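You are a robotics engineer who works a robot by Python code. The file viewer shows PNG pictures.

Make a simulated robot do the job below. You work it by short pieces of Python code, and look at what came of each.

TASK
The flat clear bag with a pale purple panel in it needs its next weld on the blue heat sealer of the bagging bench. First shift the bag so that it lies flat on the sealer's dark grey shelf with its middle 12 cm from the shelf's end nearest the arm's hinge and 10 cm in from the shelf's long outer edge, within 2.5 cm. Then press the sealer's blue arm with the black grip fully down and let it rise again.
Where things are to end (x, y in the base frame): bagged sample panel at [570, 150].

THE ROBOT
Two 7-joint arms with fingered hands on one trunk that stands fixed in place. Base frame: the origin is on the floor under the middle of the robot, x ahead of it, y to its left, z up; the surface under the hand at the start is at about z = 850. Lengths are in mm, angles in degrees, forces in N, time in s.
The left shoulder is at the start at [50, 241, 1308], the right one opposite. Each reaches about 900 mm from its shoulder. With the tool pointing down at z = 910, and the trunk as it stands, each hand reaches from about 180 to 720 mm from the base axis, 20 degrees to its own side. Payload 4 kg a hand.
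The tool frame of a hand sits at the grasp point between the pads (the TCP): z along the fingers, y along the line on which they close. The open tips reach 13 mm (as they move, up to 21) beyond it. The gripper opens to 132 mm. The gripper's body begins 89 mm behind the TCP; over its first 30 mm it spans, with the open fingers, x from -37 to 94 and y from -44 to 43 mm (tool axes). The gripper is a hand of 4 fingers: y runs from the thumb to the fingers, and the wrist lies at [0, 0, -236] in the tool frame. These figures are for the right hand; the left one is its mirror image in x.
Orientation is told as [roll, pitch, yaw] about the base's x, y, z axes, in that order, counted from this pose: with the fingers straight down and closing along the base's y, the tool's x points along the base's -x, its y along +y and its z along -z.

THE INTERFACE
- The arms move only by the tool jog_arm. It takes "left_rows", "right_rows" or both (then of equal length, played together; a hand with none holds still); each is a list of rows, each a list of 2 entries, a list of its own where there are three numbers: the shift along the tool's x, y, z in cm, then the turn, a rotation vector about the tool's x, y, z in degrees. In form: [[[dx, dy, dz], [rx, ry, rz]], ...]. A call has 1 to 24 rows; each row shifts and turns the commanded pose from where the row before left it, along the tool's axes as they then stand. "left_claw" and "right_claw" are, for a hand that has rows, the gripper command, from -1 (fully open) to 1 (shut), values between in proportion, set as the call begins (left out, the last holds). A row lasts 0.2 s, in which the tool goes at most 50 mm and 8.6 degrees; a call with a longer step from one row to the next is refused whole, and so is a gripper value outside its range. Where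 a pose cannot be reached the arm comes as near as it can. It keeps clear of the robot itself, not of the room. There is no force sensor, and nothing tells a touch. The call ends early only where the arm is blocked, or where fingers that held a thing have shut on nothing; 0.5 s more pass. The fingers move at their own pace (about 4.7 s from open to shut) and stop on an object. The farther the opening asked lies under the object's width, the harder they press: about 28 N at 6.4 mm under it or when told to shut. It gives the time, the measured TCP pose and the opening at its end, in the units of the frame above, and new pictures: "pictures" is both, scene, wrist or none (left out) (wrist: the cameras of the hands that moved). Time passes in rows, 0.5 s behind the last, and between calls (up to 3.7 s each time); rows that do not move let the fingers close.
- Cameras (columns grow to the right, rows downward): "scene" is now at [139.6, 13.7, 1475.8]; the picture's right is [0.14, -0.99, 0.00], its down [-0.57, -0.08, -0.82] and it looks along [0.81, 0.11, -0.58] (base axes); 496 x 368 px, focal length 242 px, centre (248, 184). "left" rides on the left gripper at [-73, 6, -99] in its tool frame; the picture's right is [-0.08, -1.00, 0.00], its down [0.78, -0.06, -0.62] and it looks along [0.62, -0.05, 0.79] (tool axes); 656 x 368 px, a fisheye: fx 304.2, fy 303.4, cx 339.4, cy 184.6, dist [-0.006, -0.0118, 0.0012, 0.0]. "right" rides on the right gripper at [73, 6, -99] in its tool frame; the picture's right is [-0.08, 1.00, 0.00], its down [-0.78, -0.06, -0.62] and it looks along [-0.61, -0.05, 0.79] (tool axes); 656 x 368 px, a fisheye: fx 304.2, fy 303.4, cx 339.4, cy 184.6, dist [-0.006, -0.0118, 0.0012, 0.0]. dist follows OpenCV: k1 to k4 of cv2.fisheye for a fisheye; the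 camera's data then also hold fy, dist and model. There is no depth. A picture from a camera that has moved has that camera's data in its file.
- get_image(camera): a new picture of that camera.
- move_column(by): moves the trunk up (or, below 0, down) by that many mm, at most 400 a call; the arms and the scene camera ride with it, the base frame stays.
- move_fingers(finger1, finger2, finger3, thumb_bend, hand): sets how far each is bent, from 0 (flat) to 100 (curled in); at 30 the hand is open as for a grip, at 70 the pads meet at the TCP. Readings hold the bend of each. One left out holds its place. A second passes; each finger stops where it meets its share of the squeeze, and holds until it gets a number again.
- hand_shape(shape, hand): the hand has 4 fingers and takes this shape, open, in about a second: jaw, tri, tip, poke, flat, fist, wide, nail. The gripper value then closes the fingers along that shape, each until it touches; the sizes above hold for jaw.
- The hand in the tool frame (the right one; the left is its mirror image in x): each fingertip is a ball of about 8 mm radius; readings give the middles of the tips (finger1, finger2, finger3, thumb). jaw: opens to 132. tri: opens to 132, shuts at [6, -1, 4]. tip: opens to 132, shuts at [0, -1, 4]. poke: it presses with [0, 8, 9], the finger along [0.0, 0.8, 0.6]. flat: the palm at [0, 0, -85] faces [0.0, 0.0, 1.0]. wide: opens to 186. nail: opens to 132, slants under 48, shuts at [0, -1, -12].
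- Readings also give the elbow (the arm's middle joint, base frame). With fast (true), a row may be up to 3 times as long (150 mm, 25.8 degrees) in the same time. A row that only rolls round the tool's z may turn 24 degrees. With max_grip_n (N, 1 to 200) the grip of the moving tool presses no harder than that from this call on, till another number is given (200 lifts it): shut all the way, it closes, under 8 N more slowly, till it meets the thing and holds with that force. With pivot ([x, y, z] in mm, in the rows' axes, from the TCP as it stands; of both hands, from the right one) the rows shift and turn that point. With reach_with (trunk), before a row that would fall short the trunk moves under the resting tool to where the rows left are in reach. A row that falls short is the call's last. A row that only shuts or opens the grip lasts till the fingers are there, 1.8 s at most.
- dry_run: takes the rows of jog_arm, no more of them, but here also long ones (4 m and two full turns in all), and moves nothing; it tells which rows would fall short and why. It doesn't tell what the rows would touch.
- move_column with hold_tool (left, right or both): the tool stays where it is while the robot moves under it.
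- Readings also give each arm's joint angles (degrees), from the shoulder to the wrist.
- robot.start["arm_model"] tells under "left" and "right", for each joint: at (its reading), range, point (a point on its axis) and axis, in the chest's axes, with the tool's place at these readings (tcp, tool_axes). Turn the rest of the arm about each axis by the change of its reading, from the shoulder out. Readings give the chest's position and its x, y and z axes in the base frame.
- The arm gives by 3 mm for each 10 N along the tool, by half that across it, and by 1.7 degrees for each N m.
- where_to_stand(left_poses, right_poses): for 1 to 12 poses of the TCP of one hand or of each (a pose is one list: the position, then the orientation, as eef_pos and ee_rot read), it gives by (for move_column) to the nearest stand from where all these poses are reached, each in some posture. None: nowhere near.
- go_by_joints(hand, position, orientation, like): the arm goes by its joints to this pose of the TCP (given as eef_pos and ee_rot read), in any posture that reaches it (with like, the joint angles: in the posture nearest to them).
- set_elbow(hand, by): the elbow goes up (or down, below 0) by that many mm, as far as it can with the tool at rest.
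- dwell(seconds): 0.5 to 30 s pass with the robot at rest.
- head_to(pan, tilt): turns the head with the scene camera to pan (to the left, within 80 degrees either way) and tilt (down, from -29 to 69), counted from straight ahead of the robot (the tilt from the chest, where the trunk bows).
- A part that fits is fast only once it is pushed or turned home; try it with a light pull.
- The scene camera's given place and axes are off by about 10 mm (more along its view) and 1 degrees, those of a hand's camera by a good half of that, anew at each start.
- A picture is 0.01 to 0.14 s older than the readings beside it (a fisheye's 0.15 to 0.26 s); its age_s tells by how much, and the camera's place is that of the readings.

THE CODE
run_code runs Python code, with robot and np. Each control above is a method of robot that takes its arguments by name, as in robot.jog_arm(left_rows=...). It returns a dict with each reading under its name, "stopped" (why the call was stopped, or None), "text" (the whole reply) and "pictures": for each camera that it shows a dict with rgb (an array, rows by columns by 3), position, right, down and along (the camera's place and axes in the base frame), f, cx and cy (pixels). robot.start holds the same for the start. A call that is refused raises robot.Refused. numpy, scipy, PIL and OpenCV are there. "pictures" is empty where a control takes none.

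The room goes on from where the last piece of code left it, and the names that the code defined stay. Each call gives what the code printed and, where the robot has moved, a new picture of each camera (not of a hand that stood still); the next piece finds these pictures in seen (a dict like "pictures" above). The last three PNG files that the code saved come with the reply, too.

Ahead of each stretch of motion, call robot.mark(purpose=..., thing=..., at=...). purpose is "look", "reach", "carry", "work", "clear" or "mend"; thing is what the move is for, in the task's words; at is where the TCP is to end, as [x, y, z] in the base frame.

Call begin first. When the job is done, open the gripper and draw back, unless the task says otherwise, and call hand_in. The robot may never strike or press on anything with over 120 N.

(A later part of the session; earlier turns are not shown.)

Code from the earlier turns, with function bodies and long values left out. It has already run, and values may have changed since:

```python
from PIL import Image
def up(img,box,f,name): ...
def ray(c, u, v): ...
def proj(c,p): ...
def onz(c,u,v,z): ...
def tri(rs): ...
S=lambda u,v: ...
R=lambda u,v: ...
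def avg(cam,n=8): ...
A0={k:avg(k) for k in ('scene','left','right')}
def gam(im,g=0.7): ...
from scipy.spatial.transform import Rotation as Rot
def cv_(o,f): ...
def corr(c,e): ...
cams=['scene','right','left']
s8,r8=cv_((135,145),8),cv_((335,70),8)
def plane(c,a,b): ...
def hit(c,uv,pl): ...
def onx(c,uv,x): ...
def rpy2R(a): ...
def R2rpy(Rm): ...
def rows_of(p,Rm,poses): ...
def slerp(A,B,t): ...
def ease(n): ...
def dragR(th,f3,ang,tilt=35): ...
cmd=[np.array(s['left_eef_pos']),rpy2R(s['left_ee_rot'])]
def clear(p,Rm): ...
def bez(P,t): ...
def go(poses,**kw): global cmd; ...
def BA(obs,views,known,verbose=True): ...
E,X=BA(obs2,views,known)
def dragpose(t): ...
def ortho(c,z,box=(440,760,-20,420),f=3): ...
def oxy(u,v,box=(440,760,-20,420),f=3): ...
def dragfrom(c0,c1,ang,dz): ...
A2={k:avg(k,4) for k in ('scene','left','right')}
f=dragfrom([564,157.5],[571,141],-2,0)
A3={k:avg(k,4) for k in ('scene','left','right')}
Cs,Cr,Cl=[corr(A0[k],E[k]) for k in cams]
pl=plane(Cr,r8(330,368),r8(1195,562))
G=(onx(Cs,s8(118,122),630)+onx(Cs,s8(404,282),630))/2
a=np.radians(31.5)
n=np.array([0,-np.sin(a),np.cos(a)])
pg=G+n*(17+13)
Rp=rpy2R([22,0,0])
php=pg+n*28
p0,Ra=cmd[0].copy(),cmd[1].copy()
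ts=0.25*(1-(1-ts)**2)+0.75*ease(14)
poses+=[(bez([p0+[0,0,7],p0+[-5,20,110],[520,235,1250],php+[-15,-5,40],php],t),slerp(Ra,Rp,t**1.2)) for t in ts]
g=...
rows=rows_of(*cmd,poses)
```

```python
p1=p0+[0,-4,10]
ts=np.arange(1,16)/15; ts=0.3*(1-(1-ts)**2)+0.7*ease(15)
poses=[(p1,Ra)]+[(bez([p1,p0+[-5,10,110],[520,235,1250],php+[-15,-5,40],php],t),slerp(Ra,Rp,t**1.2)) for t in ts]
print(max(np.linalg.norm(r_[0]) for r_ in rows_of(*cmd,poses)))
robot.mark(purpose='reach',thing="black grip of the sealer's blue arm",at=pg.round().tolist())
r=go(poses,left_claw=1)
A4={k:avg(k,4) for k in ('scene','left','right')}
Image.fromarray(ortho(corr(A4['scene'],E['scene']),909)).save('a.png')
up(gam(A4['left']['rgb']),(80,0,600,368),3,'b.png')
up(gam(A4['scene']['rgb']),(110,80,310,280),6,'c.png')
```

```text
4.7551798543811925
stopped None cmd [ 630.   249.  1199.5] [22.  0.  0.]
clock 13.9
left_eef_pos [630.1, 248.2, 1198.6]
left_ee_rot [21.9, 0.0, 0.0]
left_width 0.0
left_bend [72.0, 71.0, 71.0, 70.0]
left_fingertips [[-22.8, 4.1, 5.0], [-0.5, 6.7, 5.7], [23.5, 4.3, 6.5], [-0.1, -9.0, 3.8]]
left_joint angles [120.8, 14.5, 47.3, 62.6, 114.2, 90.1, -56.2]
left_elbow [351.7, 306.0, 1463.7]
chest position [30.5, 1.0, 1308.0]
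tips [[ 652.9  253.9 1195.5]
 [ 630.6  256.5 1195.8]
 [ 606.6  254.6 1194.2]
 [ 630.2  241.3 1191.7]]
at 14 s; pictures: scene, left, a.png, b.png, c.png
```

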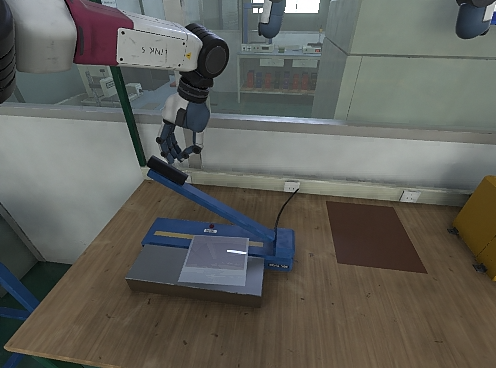

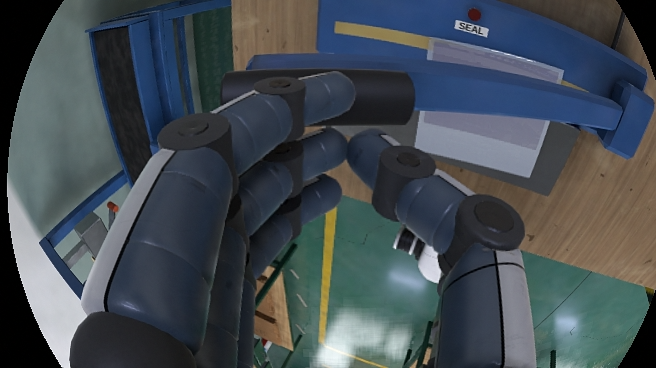

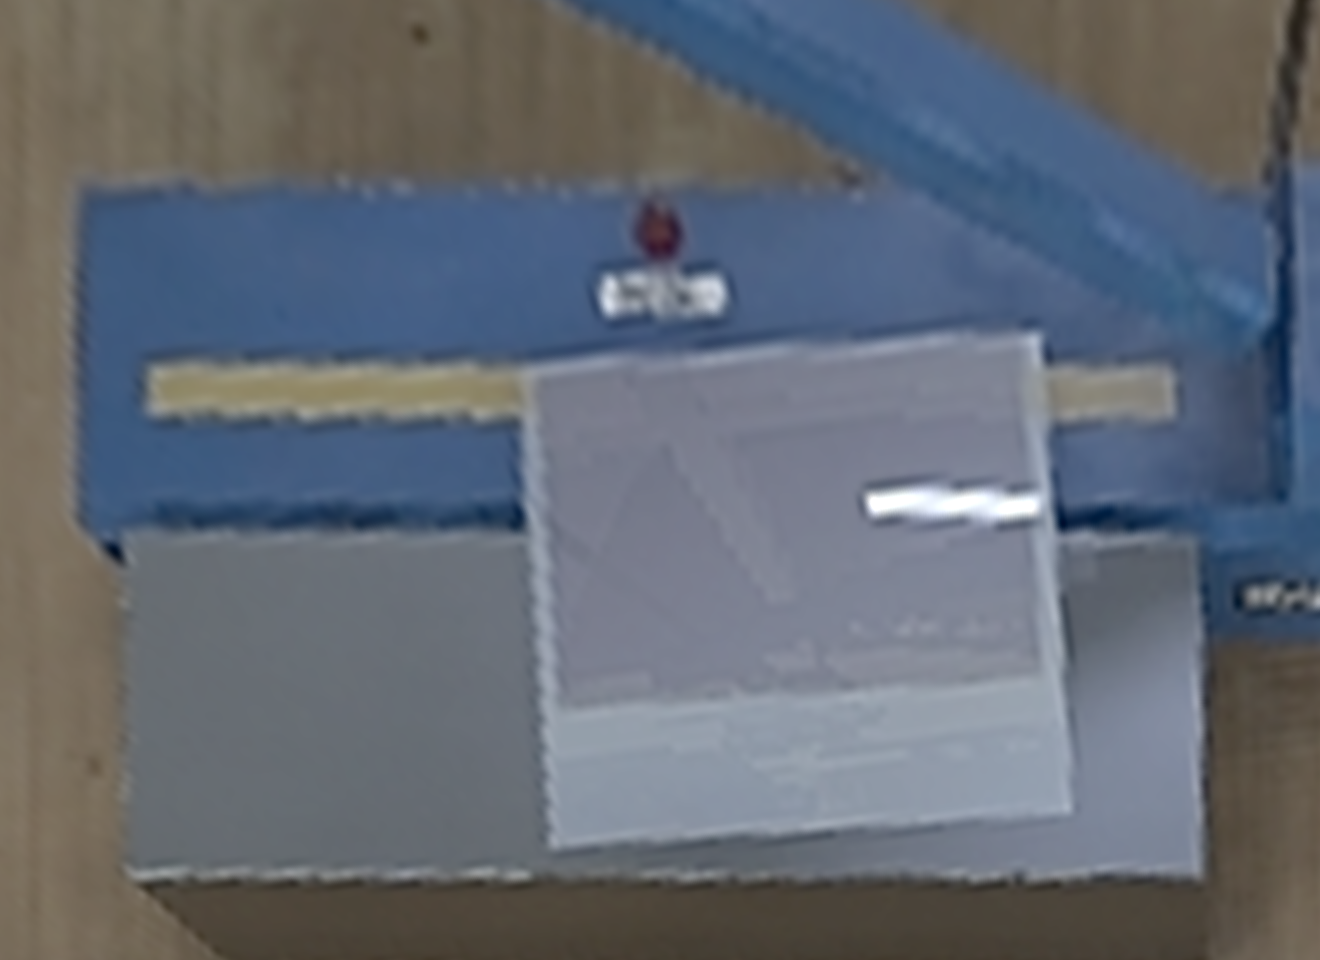

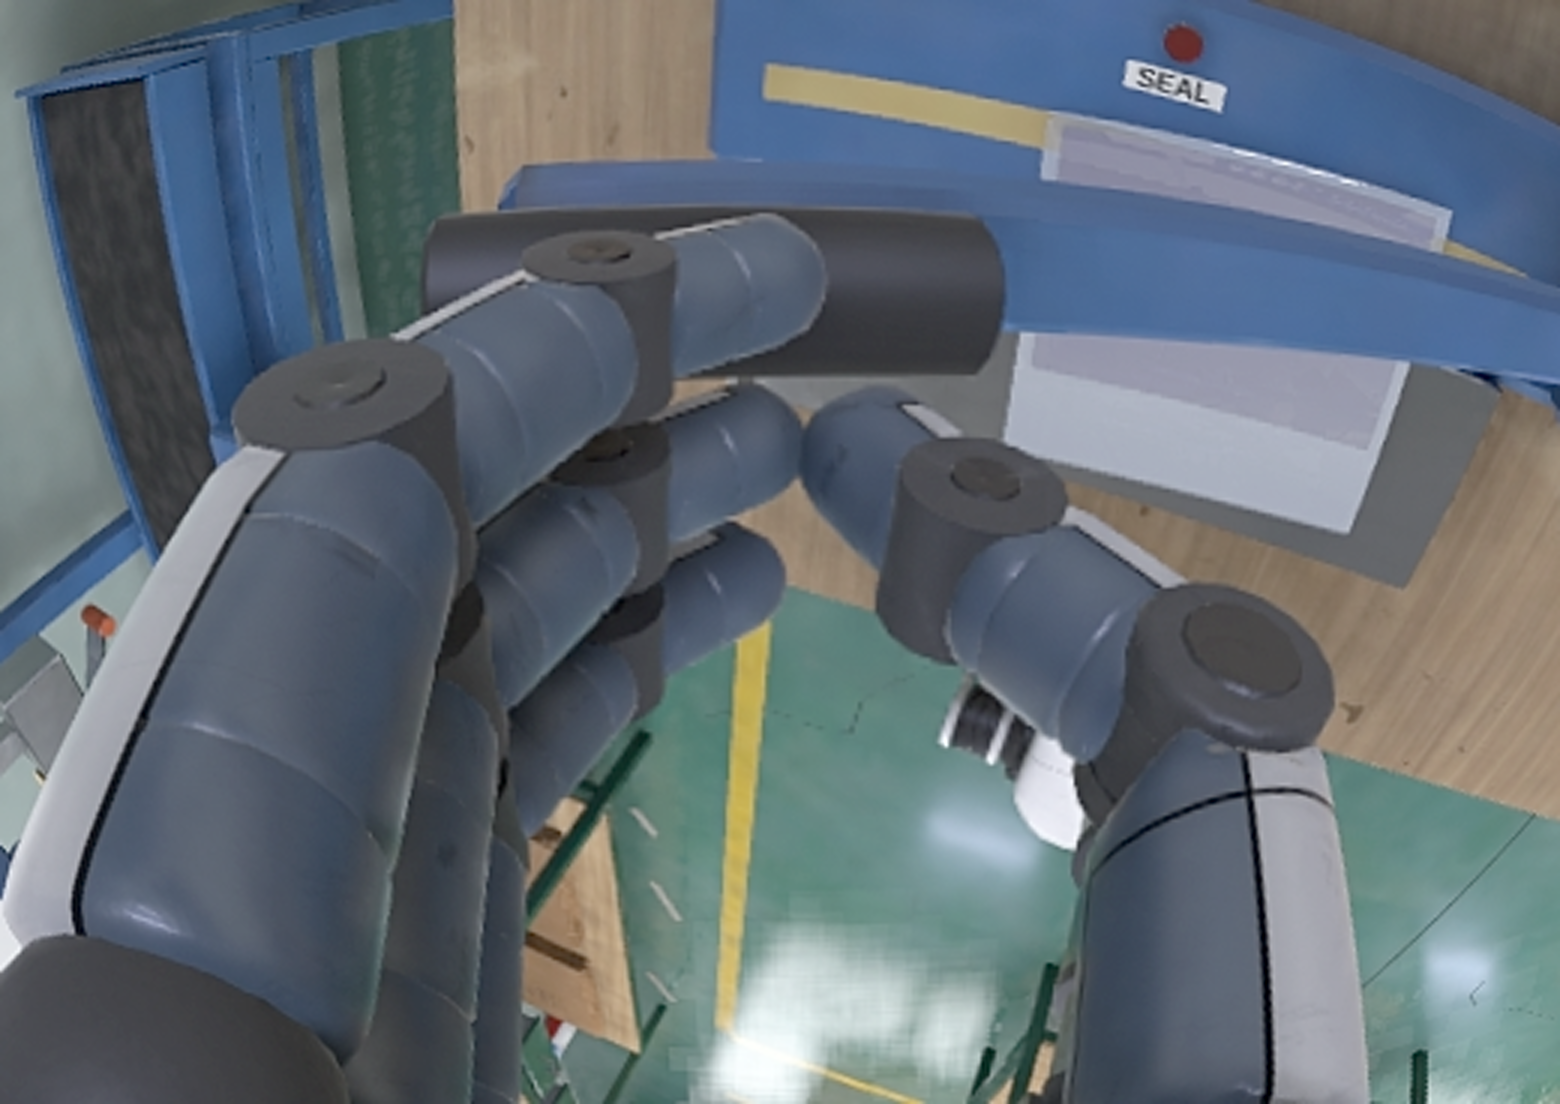

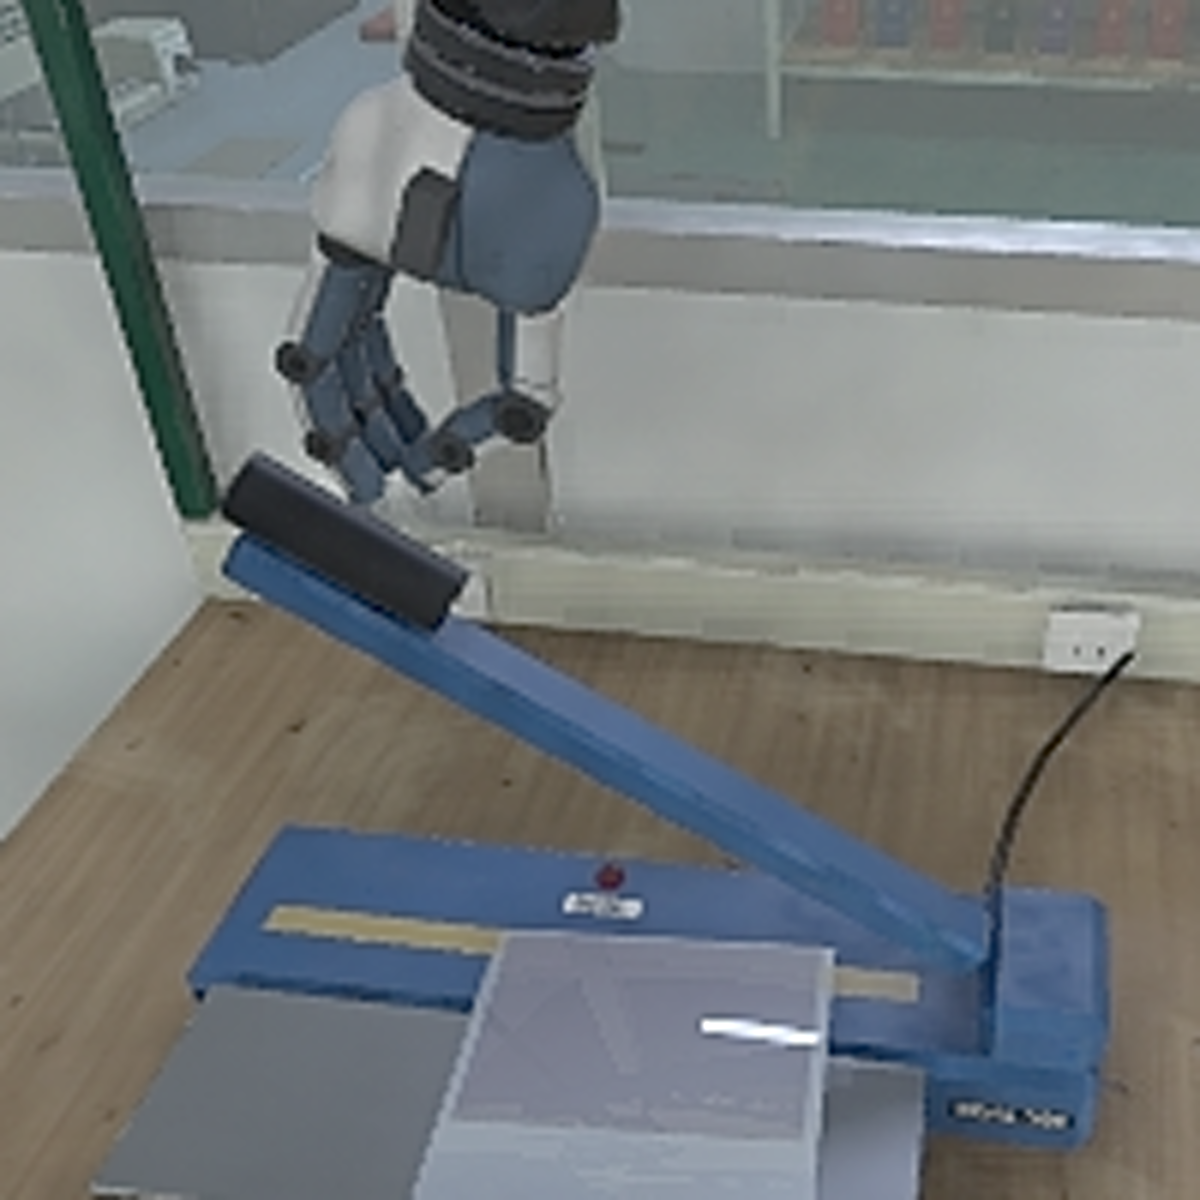

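```python
l4=cv_((80,0),3); s4=cv_((110,80),6)
L4=corr(A4['left'],E['left']);S4=corr(A4['scene'],E['scene'])
gs,e=tri([ray(L4,*l4(975,293)),ray(S4,*s4(453,602))]);print(gs,e)
d1=ray(L4,*l4(970,214))[1];d2=ray(L4,*l4(980,373))[1]
print('radius',np.linalg.norm(gs-L4['position'])*np.sin(np.arccos(d1@d2)/2))
print('lamp',tri([ray(L4,*l4(1183,43)),ray(S4,*s4(610,877))]))
print('strip',[onz(L4,*l4(*uv),910) for uv in ((766,64),(764,100))])
print('gend',onx(S4,s4(240,483),gs[0]))
print('arm end far bottom',onx(L4,l4(524,165),gs[0]+16),onx(L4,l4(1045,180),gs[0]+16),onx(L4,l4(1440,250),gs[0]+16))
up(gam(A4['left']['rgb']),(540,50,656,180),9,'a.png')
up(gam(A3['left']['rgb']),(480,0,656,90),7,'b.png')
```

```text
[ 629.3  237.9 1124.3] [np.float64(0.8763169676448831), np.float64(0.8763169676450029)]
radius 15.580539260061688
lamp (array([679.9, 200.6, 912.1]), [np.float64(0.7719796782559875), np.float64(0.7719796782561654)])
strip [array([637.2, 372.3, 910. ]), array([620.4, 371.9, 910. ])]
gend [ 629.3  320.7 1176.2]
arm end far bottom [ 645.3  328.2 1143.7] [ 645.3  232.8 1082.3] [645.3 107.7 998. ]
at 14 s; pictures: a.png, b.png
```

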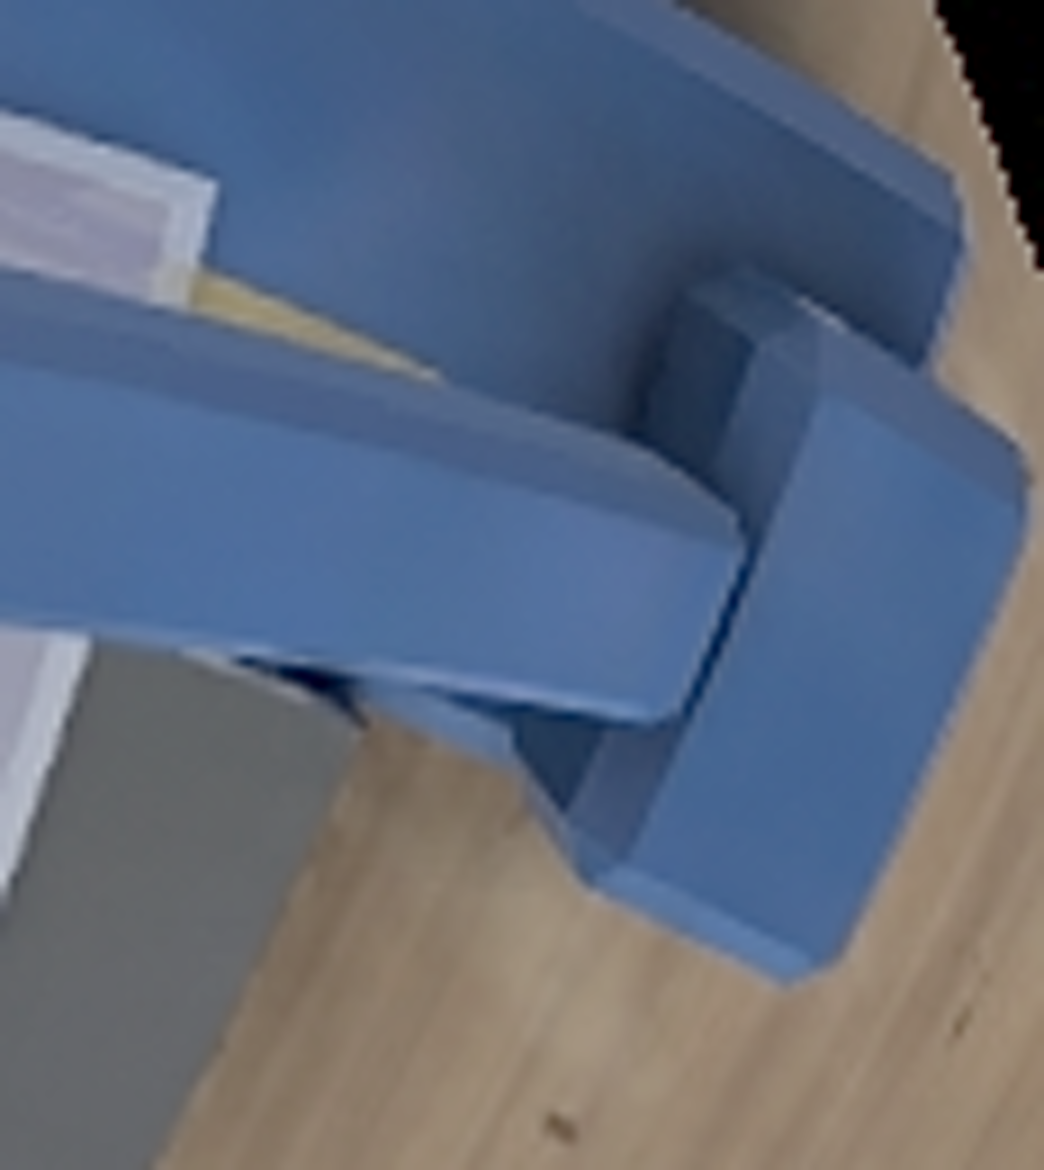

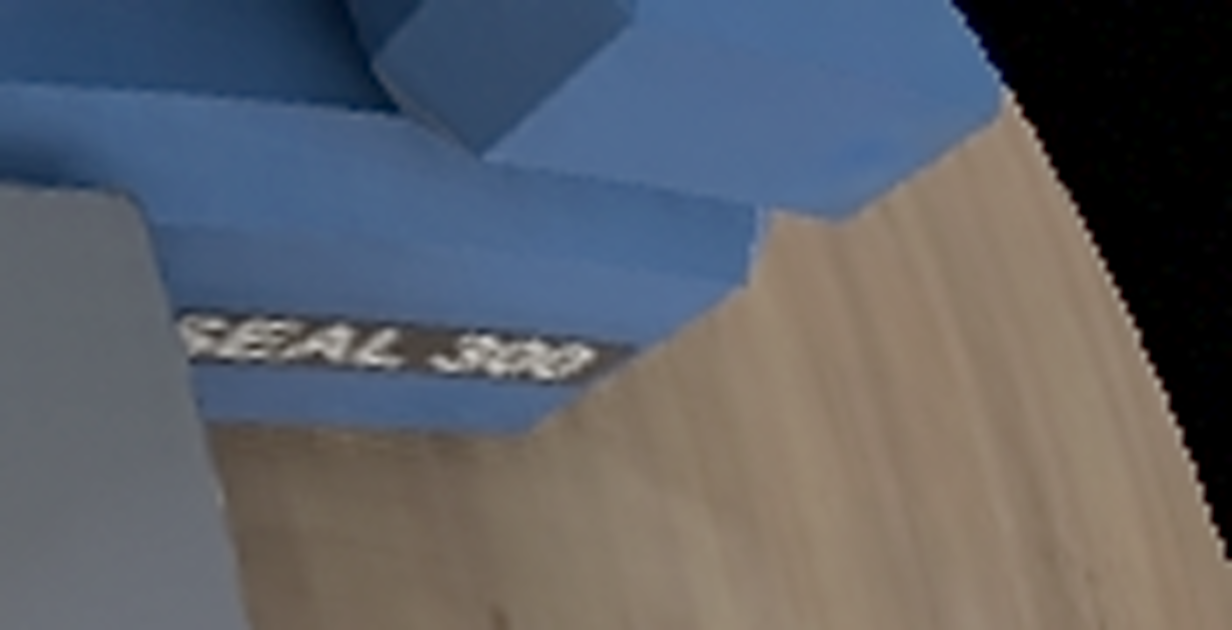

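```python
H=np.array([629.5,-30,931.])
def arc(deg):
    a=np.radians(deg);u=np.array([0,np.cos(a),np.sin(a)]);n=np.array([0,-np.sin(a),np.cos(a)])
    return (H+379*u+50.6*n,rpy2R([min(22,max(deg,0)*22/35),0,0]))
print(arc(36)[0],arc(32)[0],arc(0)[0])
degs=[35,33.4,32,30.5,28.3,25.5,22.4,19.2,16,12.8,9.8,7.2,5.2,3.9,3.3]
print(robot.dry_run(left_rows=rows_of(*cmd,[arc(d) for d in degs+[0,-2]]))['text'])
robot.mark(purpose='work',thing="press the sealer's blue arm down by the black grip",at=arc(0)[0].round().tolist())
r=go([arc(d) for d in degs])
A5={k:avg(k,4) for k in ('scene','left','right')}
up(gam(A5['left']['rgb']),(136,0,656,368),3,'b.png')
up(gam(A5['scene']['rgb']),(110,150,310,310),6,'c.png')
```

```text
[ 629.5  246.9 1194.7] [ 629.5  264.6 1174.8] [629.5 349.  981.6]
every row is in reach
left fingertips at the last pose, as now bent (base frame): [[653.0, 354.0, 963.0], [630.0, 356.0, 962.0], [607.0, 354.0, 962.0], [630.0, 340.0, 964.0]]
stopped None cmd [ 629.5  345.5 1003.3] [2.1 0.  0. ]
clock 17.5
left_eef_pos [631.0, 343.8, 1004.4]
left_ee_rot [2.0, -0.2, -0.1]
left_width 0.0
left_bend [78.0, 69.0, 78.0, 74.0]
left_fingertips [[-22.8, -10.2, -1.1], [-0.3, 8.1, 5.4], [23.2, -10.7, -2.2], [-0.7, -2.9, -0.2]]
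left_joint angles [103.1, 34.0, 49.3, 64.0, 114.2, 66.9, -68.6]
left_elbow [345.7, 412.9, 1356.6]
chest position [30.2, 0.7, 1308.0]
tips [[ 653.8  333.5 1005.2]
 [ 631.3  352.1  999.3]
 [ 607.8  333.1 1006.1]
 [ 631.7  340.9 1004.5]]
at 17 s; pictures: scene, left, b.png, c.png
```

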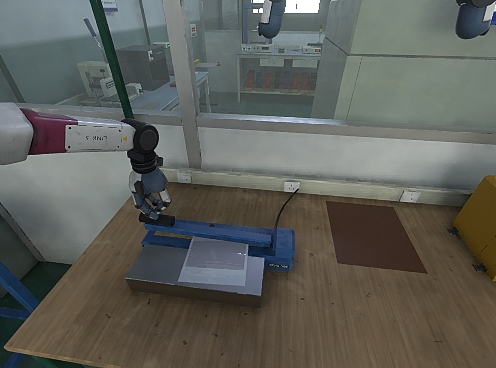

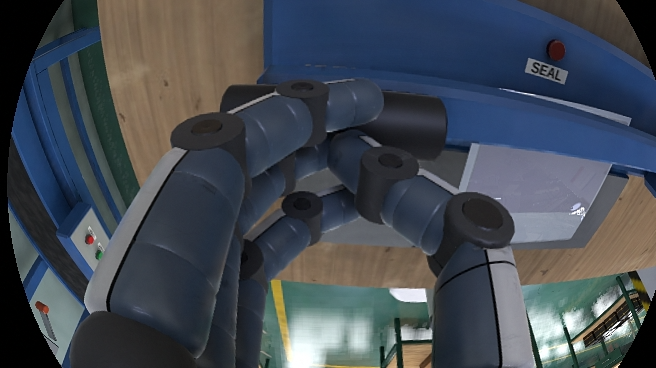

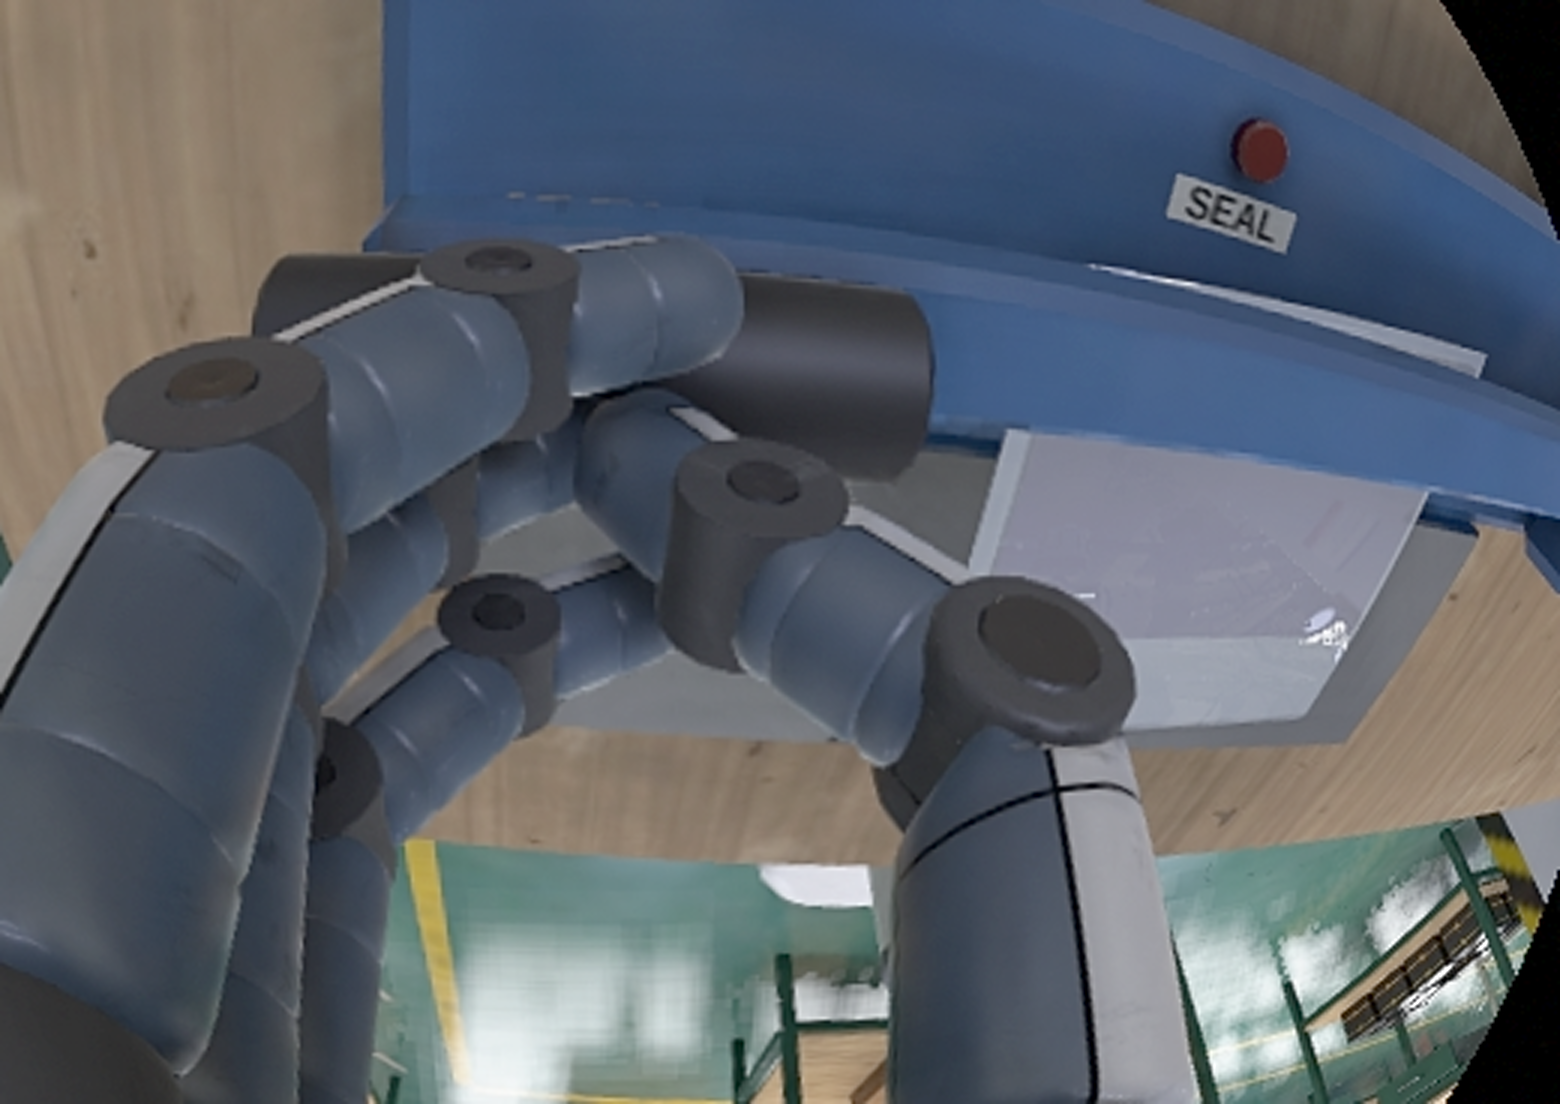

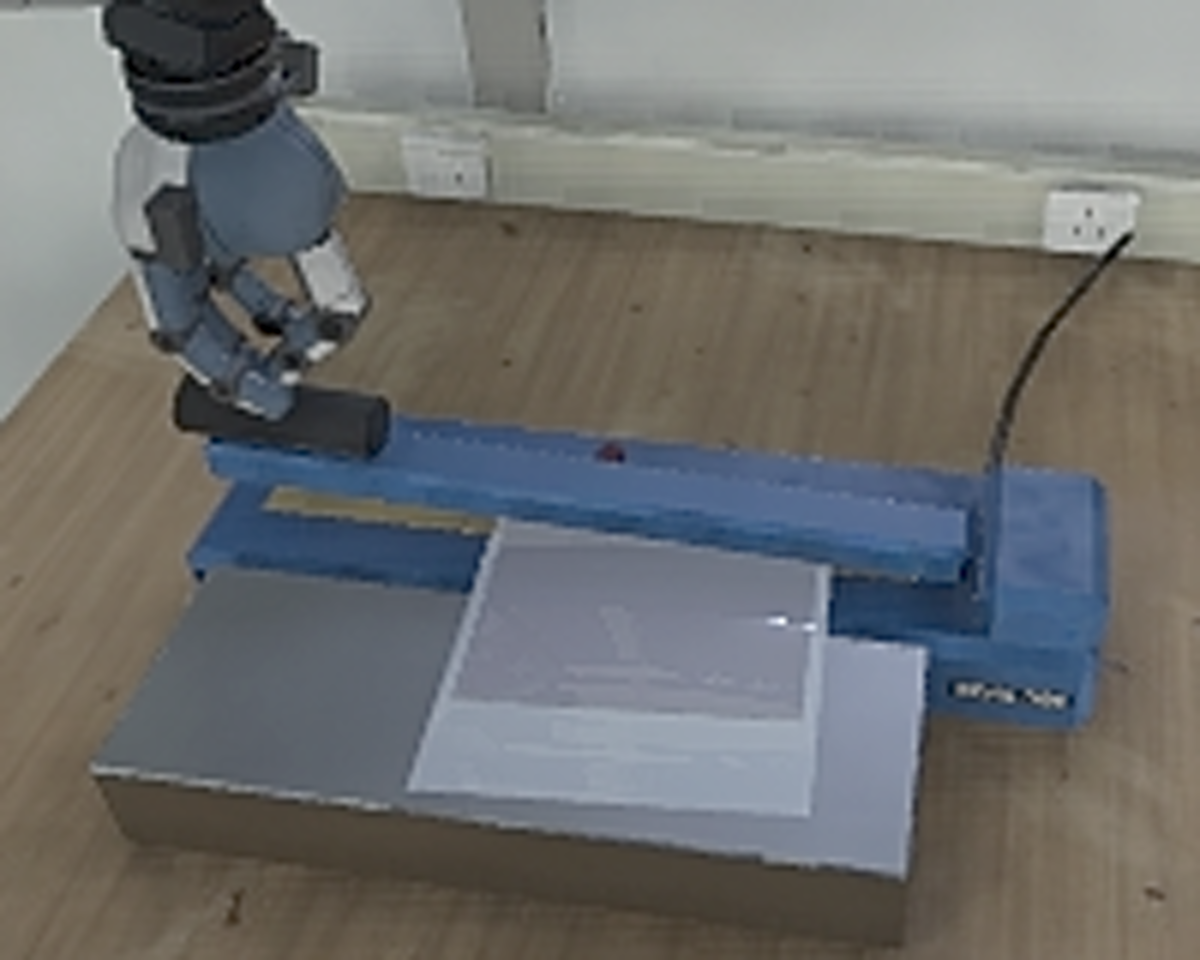

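```python
l5=cv_((136,0),3); s5=cv_((110,150),6)
L5=corr(A5['left'],E['left']);S5=corr(A5['scene'],E['scene'])
print('grip start',tri([ray(L5,*l5(902,386)),ray(S5,*s5(378,427))]),'end',onx(S5,s5(183,403),629.5))
for uv in ((212,476),(500,514),(958,583)): print('bottom',onx(S5,s5(*uv),615))
for uv in ((400,200),(1090,268),(1480,380)): print('bottom far',onx(L5,l5(*uv),644))
```

```text
grip start (array([629. , 300.3, 970.1]), [np.float64(1.0511365094735934), np.float64(1.0511365094735718)]) end [629.5 401.2 973.2]
bottom [615.  387.6 938. ]
bottom [615.  237.  932.8]
bottom [615.    8.  918.5]
bottom far [644.  390.5 940.7]
bottom far [644.  251.5 931.2]
bottom far [644.   93.1 923.7]
at 17 s; pictures: none, as the robot has not moved
```

```python
robot.mark(purpose='work',thing="press the sealer's blue arm fully down",at=arc(-1)[0].round().tolist())
r=go([arc(d) for d in (2.3,1.2,0.3,-0.4,-1.0)])
A6={k:avg(k,2) for k in ('scene','left','right')}
up(gam(A6['left']['rgb']),(136,0,656,368),3,'b.png')
up(gam(A6['scene']['rgb']),(110,150,310,310),6,'c.png')
```

```text
stopped None cmd [629.5 349.8 975. ] [0. 0. 0.]
clock 19.0
left_eef_pos [630.8, 349.5, 992.8]
left_ee_rot [0.3, -0.5, 0.0]
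left_width 0.1
left_bend [78.0, 71.0, 78.0, 72.0]
left_fingertips [[-22.8, -10.2, -1.1], [-1.1, 7.3, 1.9], [23.2, -10.7, -2.2], [0.1, -2.5, -0.9]]
left_joint angles [100.8, 34.6, 50.5, 61.9, 115.0, 65.7, -71.2]
left_elbow [341.9, 415.4, 1345.0]
chest position [26.1, -1.7, 1307.8]
tips [[653.6 339.3 994. ]
 [631.9 356.8 990.9]
 [607.6 338.8 994.7]
 [630.7 347.  993.7]]
at 19 s; pictures: scene, right, left, b.png, c.png
```

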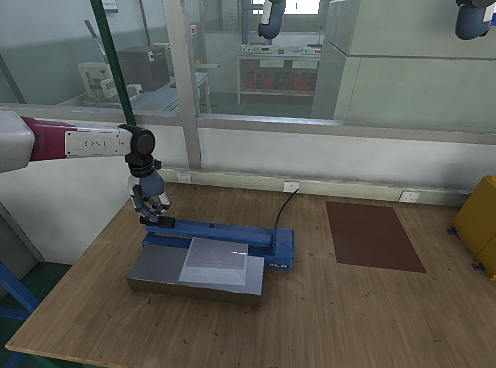

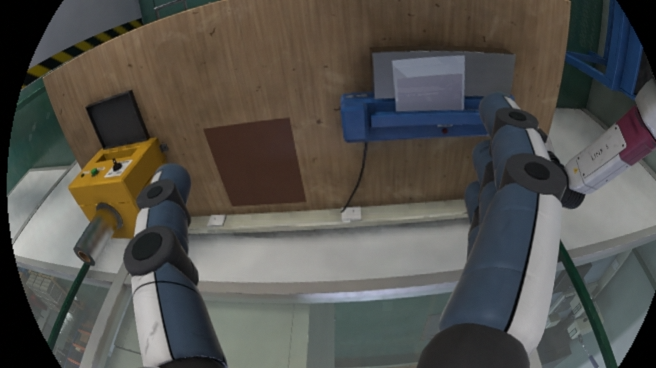

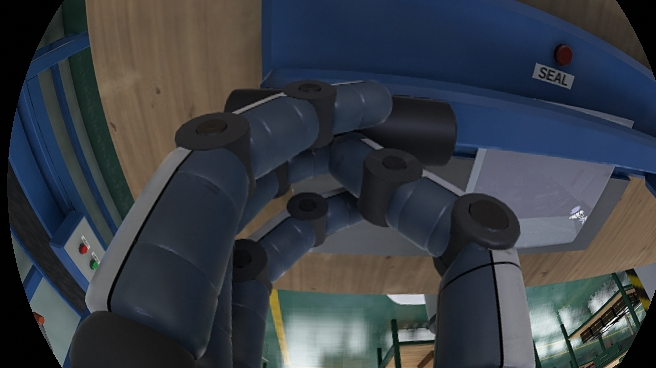

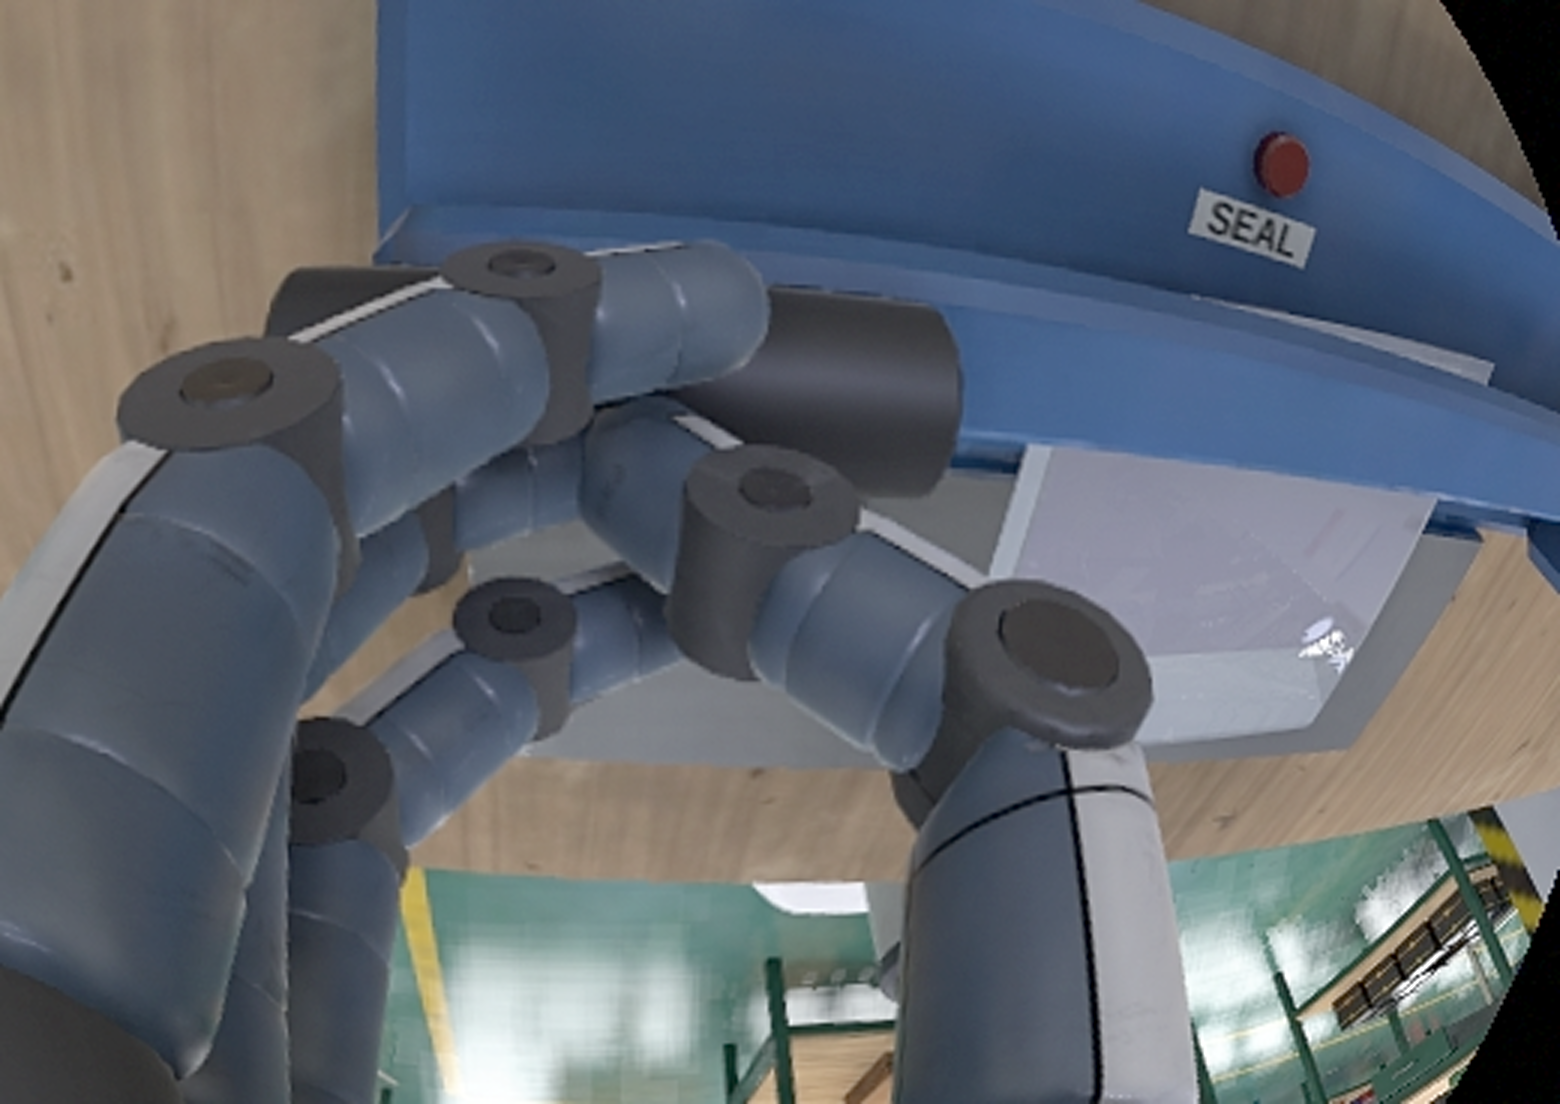

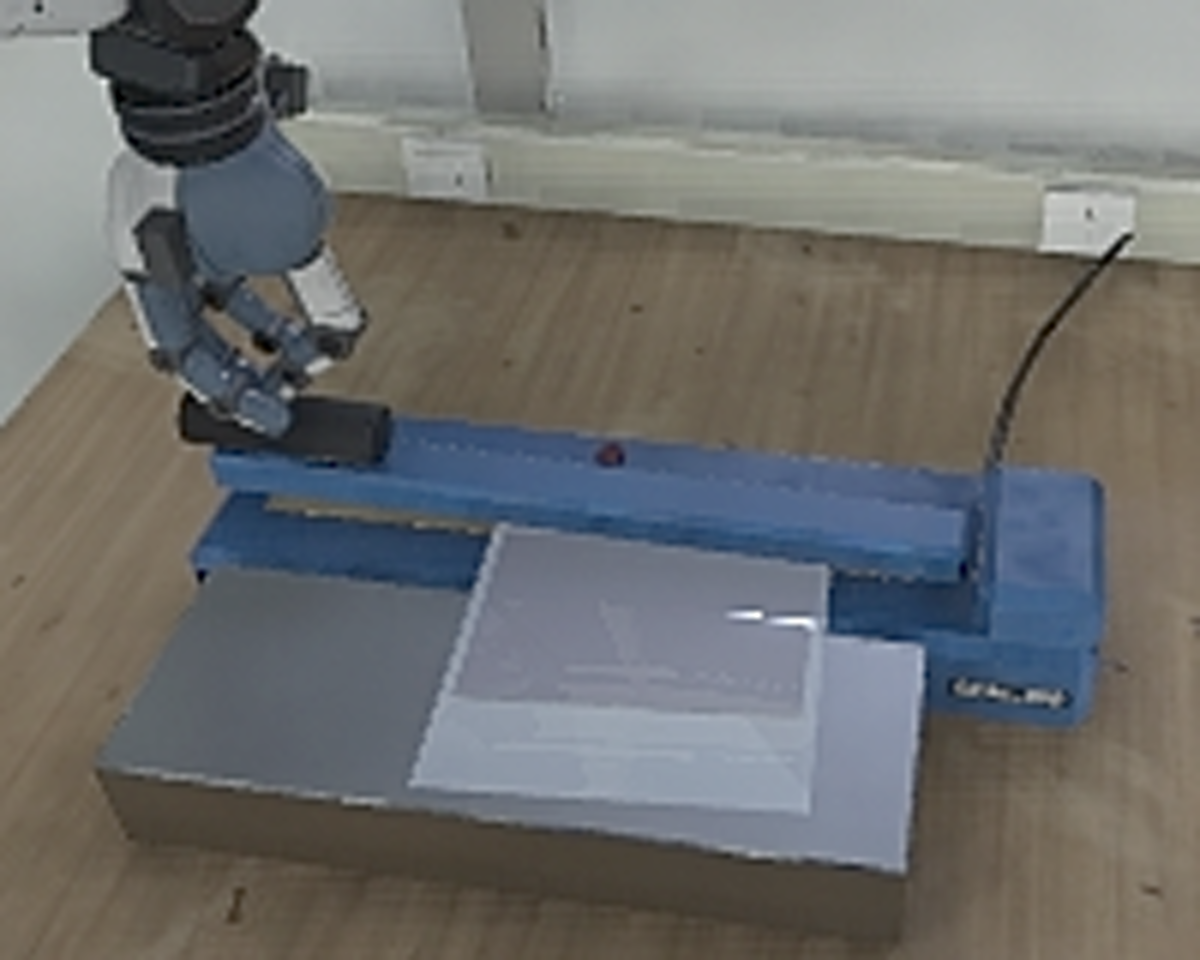

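```python
L6=corr(A6['left'],E['left']);S6=corr(A6['scene'],E['scene'])
print('grip start',tri([ray(L6,*l5(930,402)),ray(S6,*s5(380,435))]),'end',onx(S6,s5(188,417),629.5))
for uv in ((216,485),(500,523),(958,581)): print('bottom',onx(S6,s5(*uv),615))
for uv in ((412,207),(1195,297),(1488,386)): print('bottom far',onx(L6,l5(*uv),644))
print(r['chest axes'])
A7={k:avg(k,3) for k in ('scene','left','right')}
for A in (A4,A5,A6,A7):
    c=corr(A['left'],E['left']);u,v=proj(c,[680,200.6,913]).round().astype(int)
    print(u,v,c['rgb'][v-2:v+3,u-2:u+3].mean((0,1)))
up(gam(A7['left']['rgb']),(440,20,656,200),6,'a.png')
up(gam(A7['right']['rgb']),(335,70,505,165),8,'b.png')
```

```text
grip start (array([628.6, 300. , 965.1]), [np.float64(0.30197550594905703), np.float64(0.30197550594902656)]) end [629.5 402.4 963.3]
bottom [615.  388.3 931.1]
bottom [615.  238.4 925.4]
bottom [615.    7.3 919.1]
bottom far [644.  387.7 933.4]
bottom far [644.  227.1 927.3]
bottom far [644.   96.6 924.3]
[[1.0, 0.0, 0.0024], [0.0, 1.0, 0.0013], [-0.0024, -0.0013, 1.0]]
474 14 [69.4 22.1 21.5]
557 50 [48.7 16.4 15.8]
564 52 [54.9 19.1 18.1]
564 52 [53.6 18.4 17.7]
at 19 s; pictures: a.png, b.png
```

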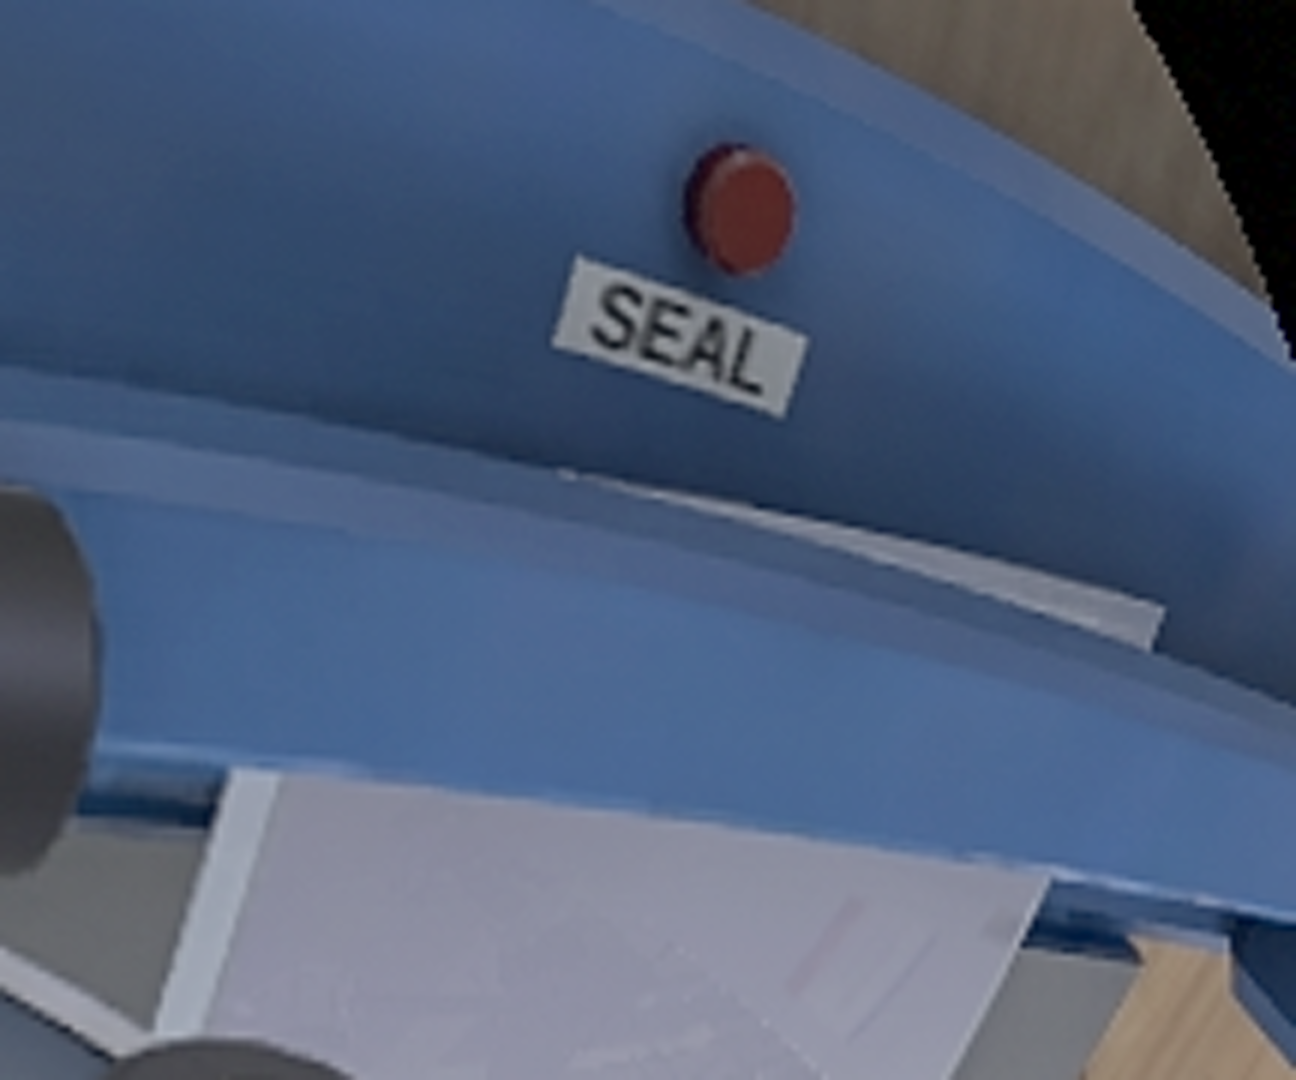

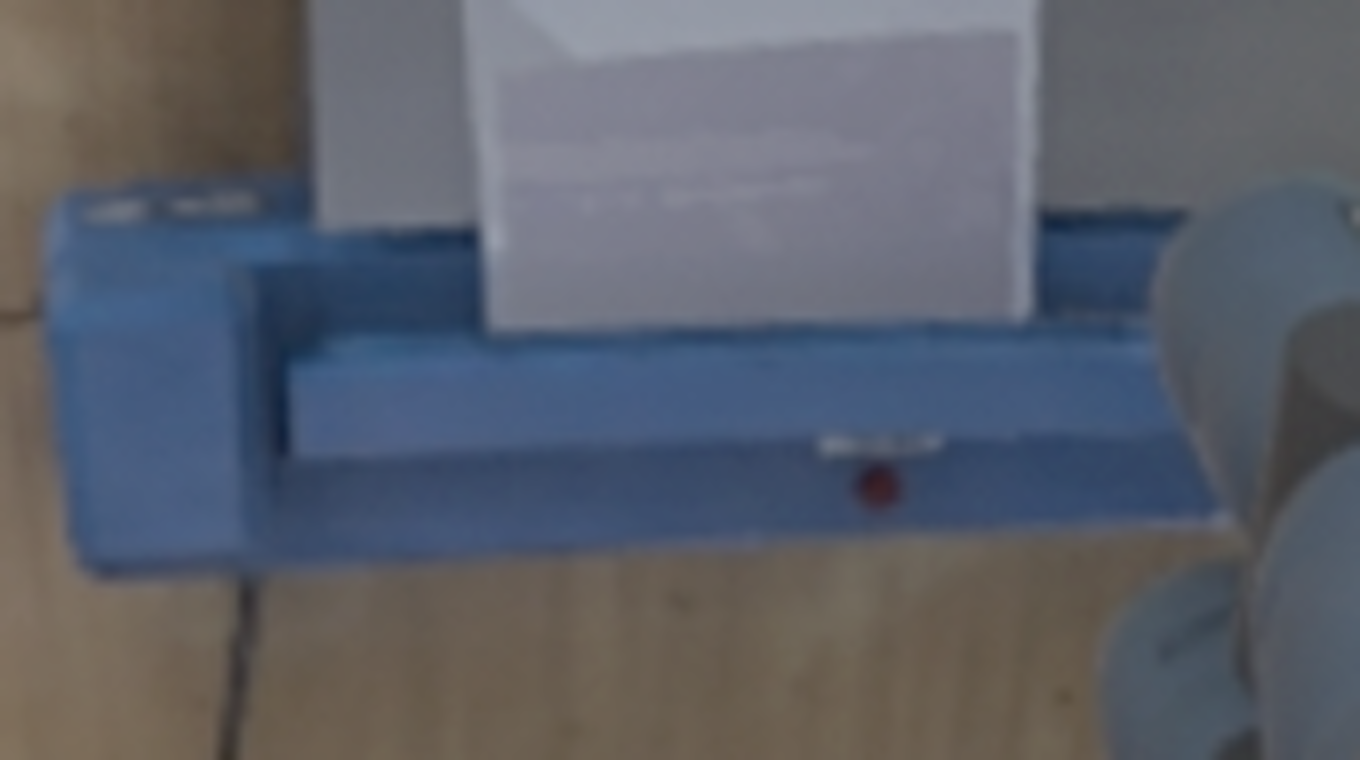

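```python
r=robot.dwell(seconds=1.0)
print(r['left_eef_pos'],r['left_fingertips'])
A8={k:avg(k,2) for k in ('scene','left')}
up(gam(A8['left']['rgb']),(440,20,656,200),4,'a.png')
```

```text
[630.3, 347.2, 993.6] [[-22.8, -10.2, -1.1], [0.0, 8.6, 2.4], [23.2, -10.7, -2.2], [-0.4, -3.6, 0.7]]
at 20 s; pictures: scene, a.png
```

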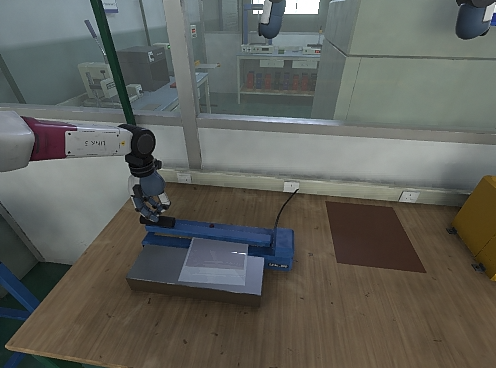

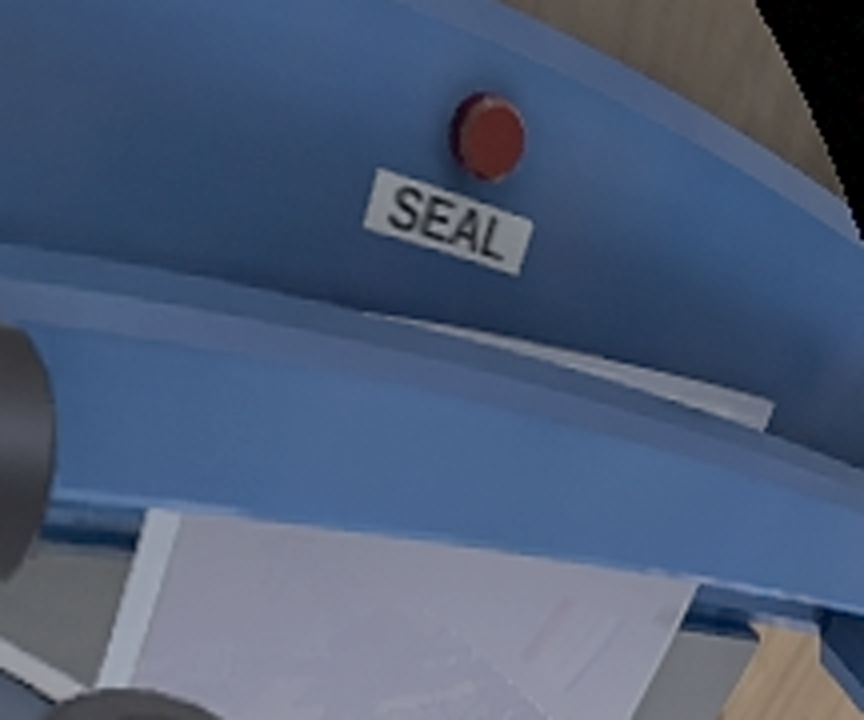

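```python
box=(470,710,-40,280)
ims=[]
for A in (A5,A7,A8):
    c=corr(A['left'],E['left']);im=c['rgb'].astype(float).mean(2)
    w=np.clip(im[195:230,560:595]-150,0,None);vv,uu=np.mgrid[195:230,560:595]
    u,v=(w*uu).sum()/w.sum(),(w*vv).sum()/w.sum()
    print(u,v,np.array2string(ray(c,u,v)[1],precision=4))
    ims.append(ortho(c,909,box,2.5))
Image.fromarray(np.hstack(ims[:2])).save('a.png')
im=np.mean([A['scene']['rgb'].astype(float) for A in (A0,)],0).astype(np.uint8)
up(gam(im,0.6),(140,150,230,220),14,'b.png')
```

```text
578.1063814410638 210.62838765628388 [-0.4405 -0.7264 -0.5276]
577.4963057686842 214.3088472103817 [-0.447  -0.7406 -0.5017]
576.7672438425052 213.9334819132522 [-0.4475 -0.7384 -0.5045]
at 20 s; pictures: a.png, b.png
```

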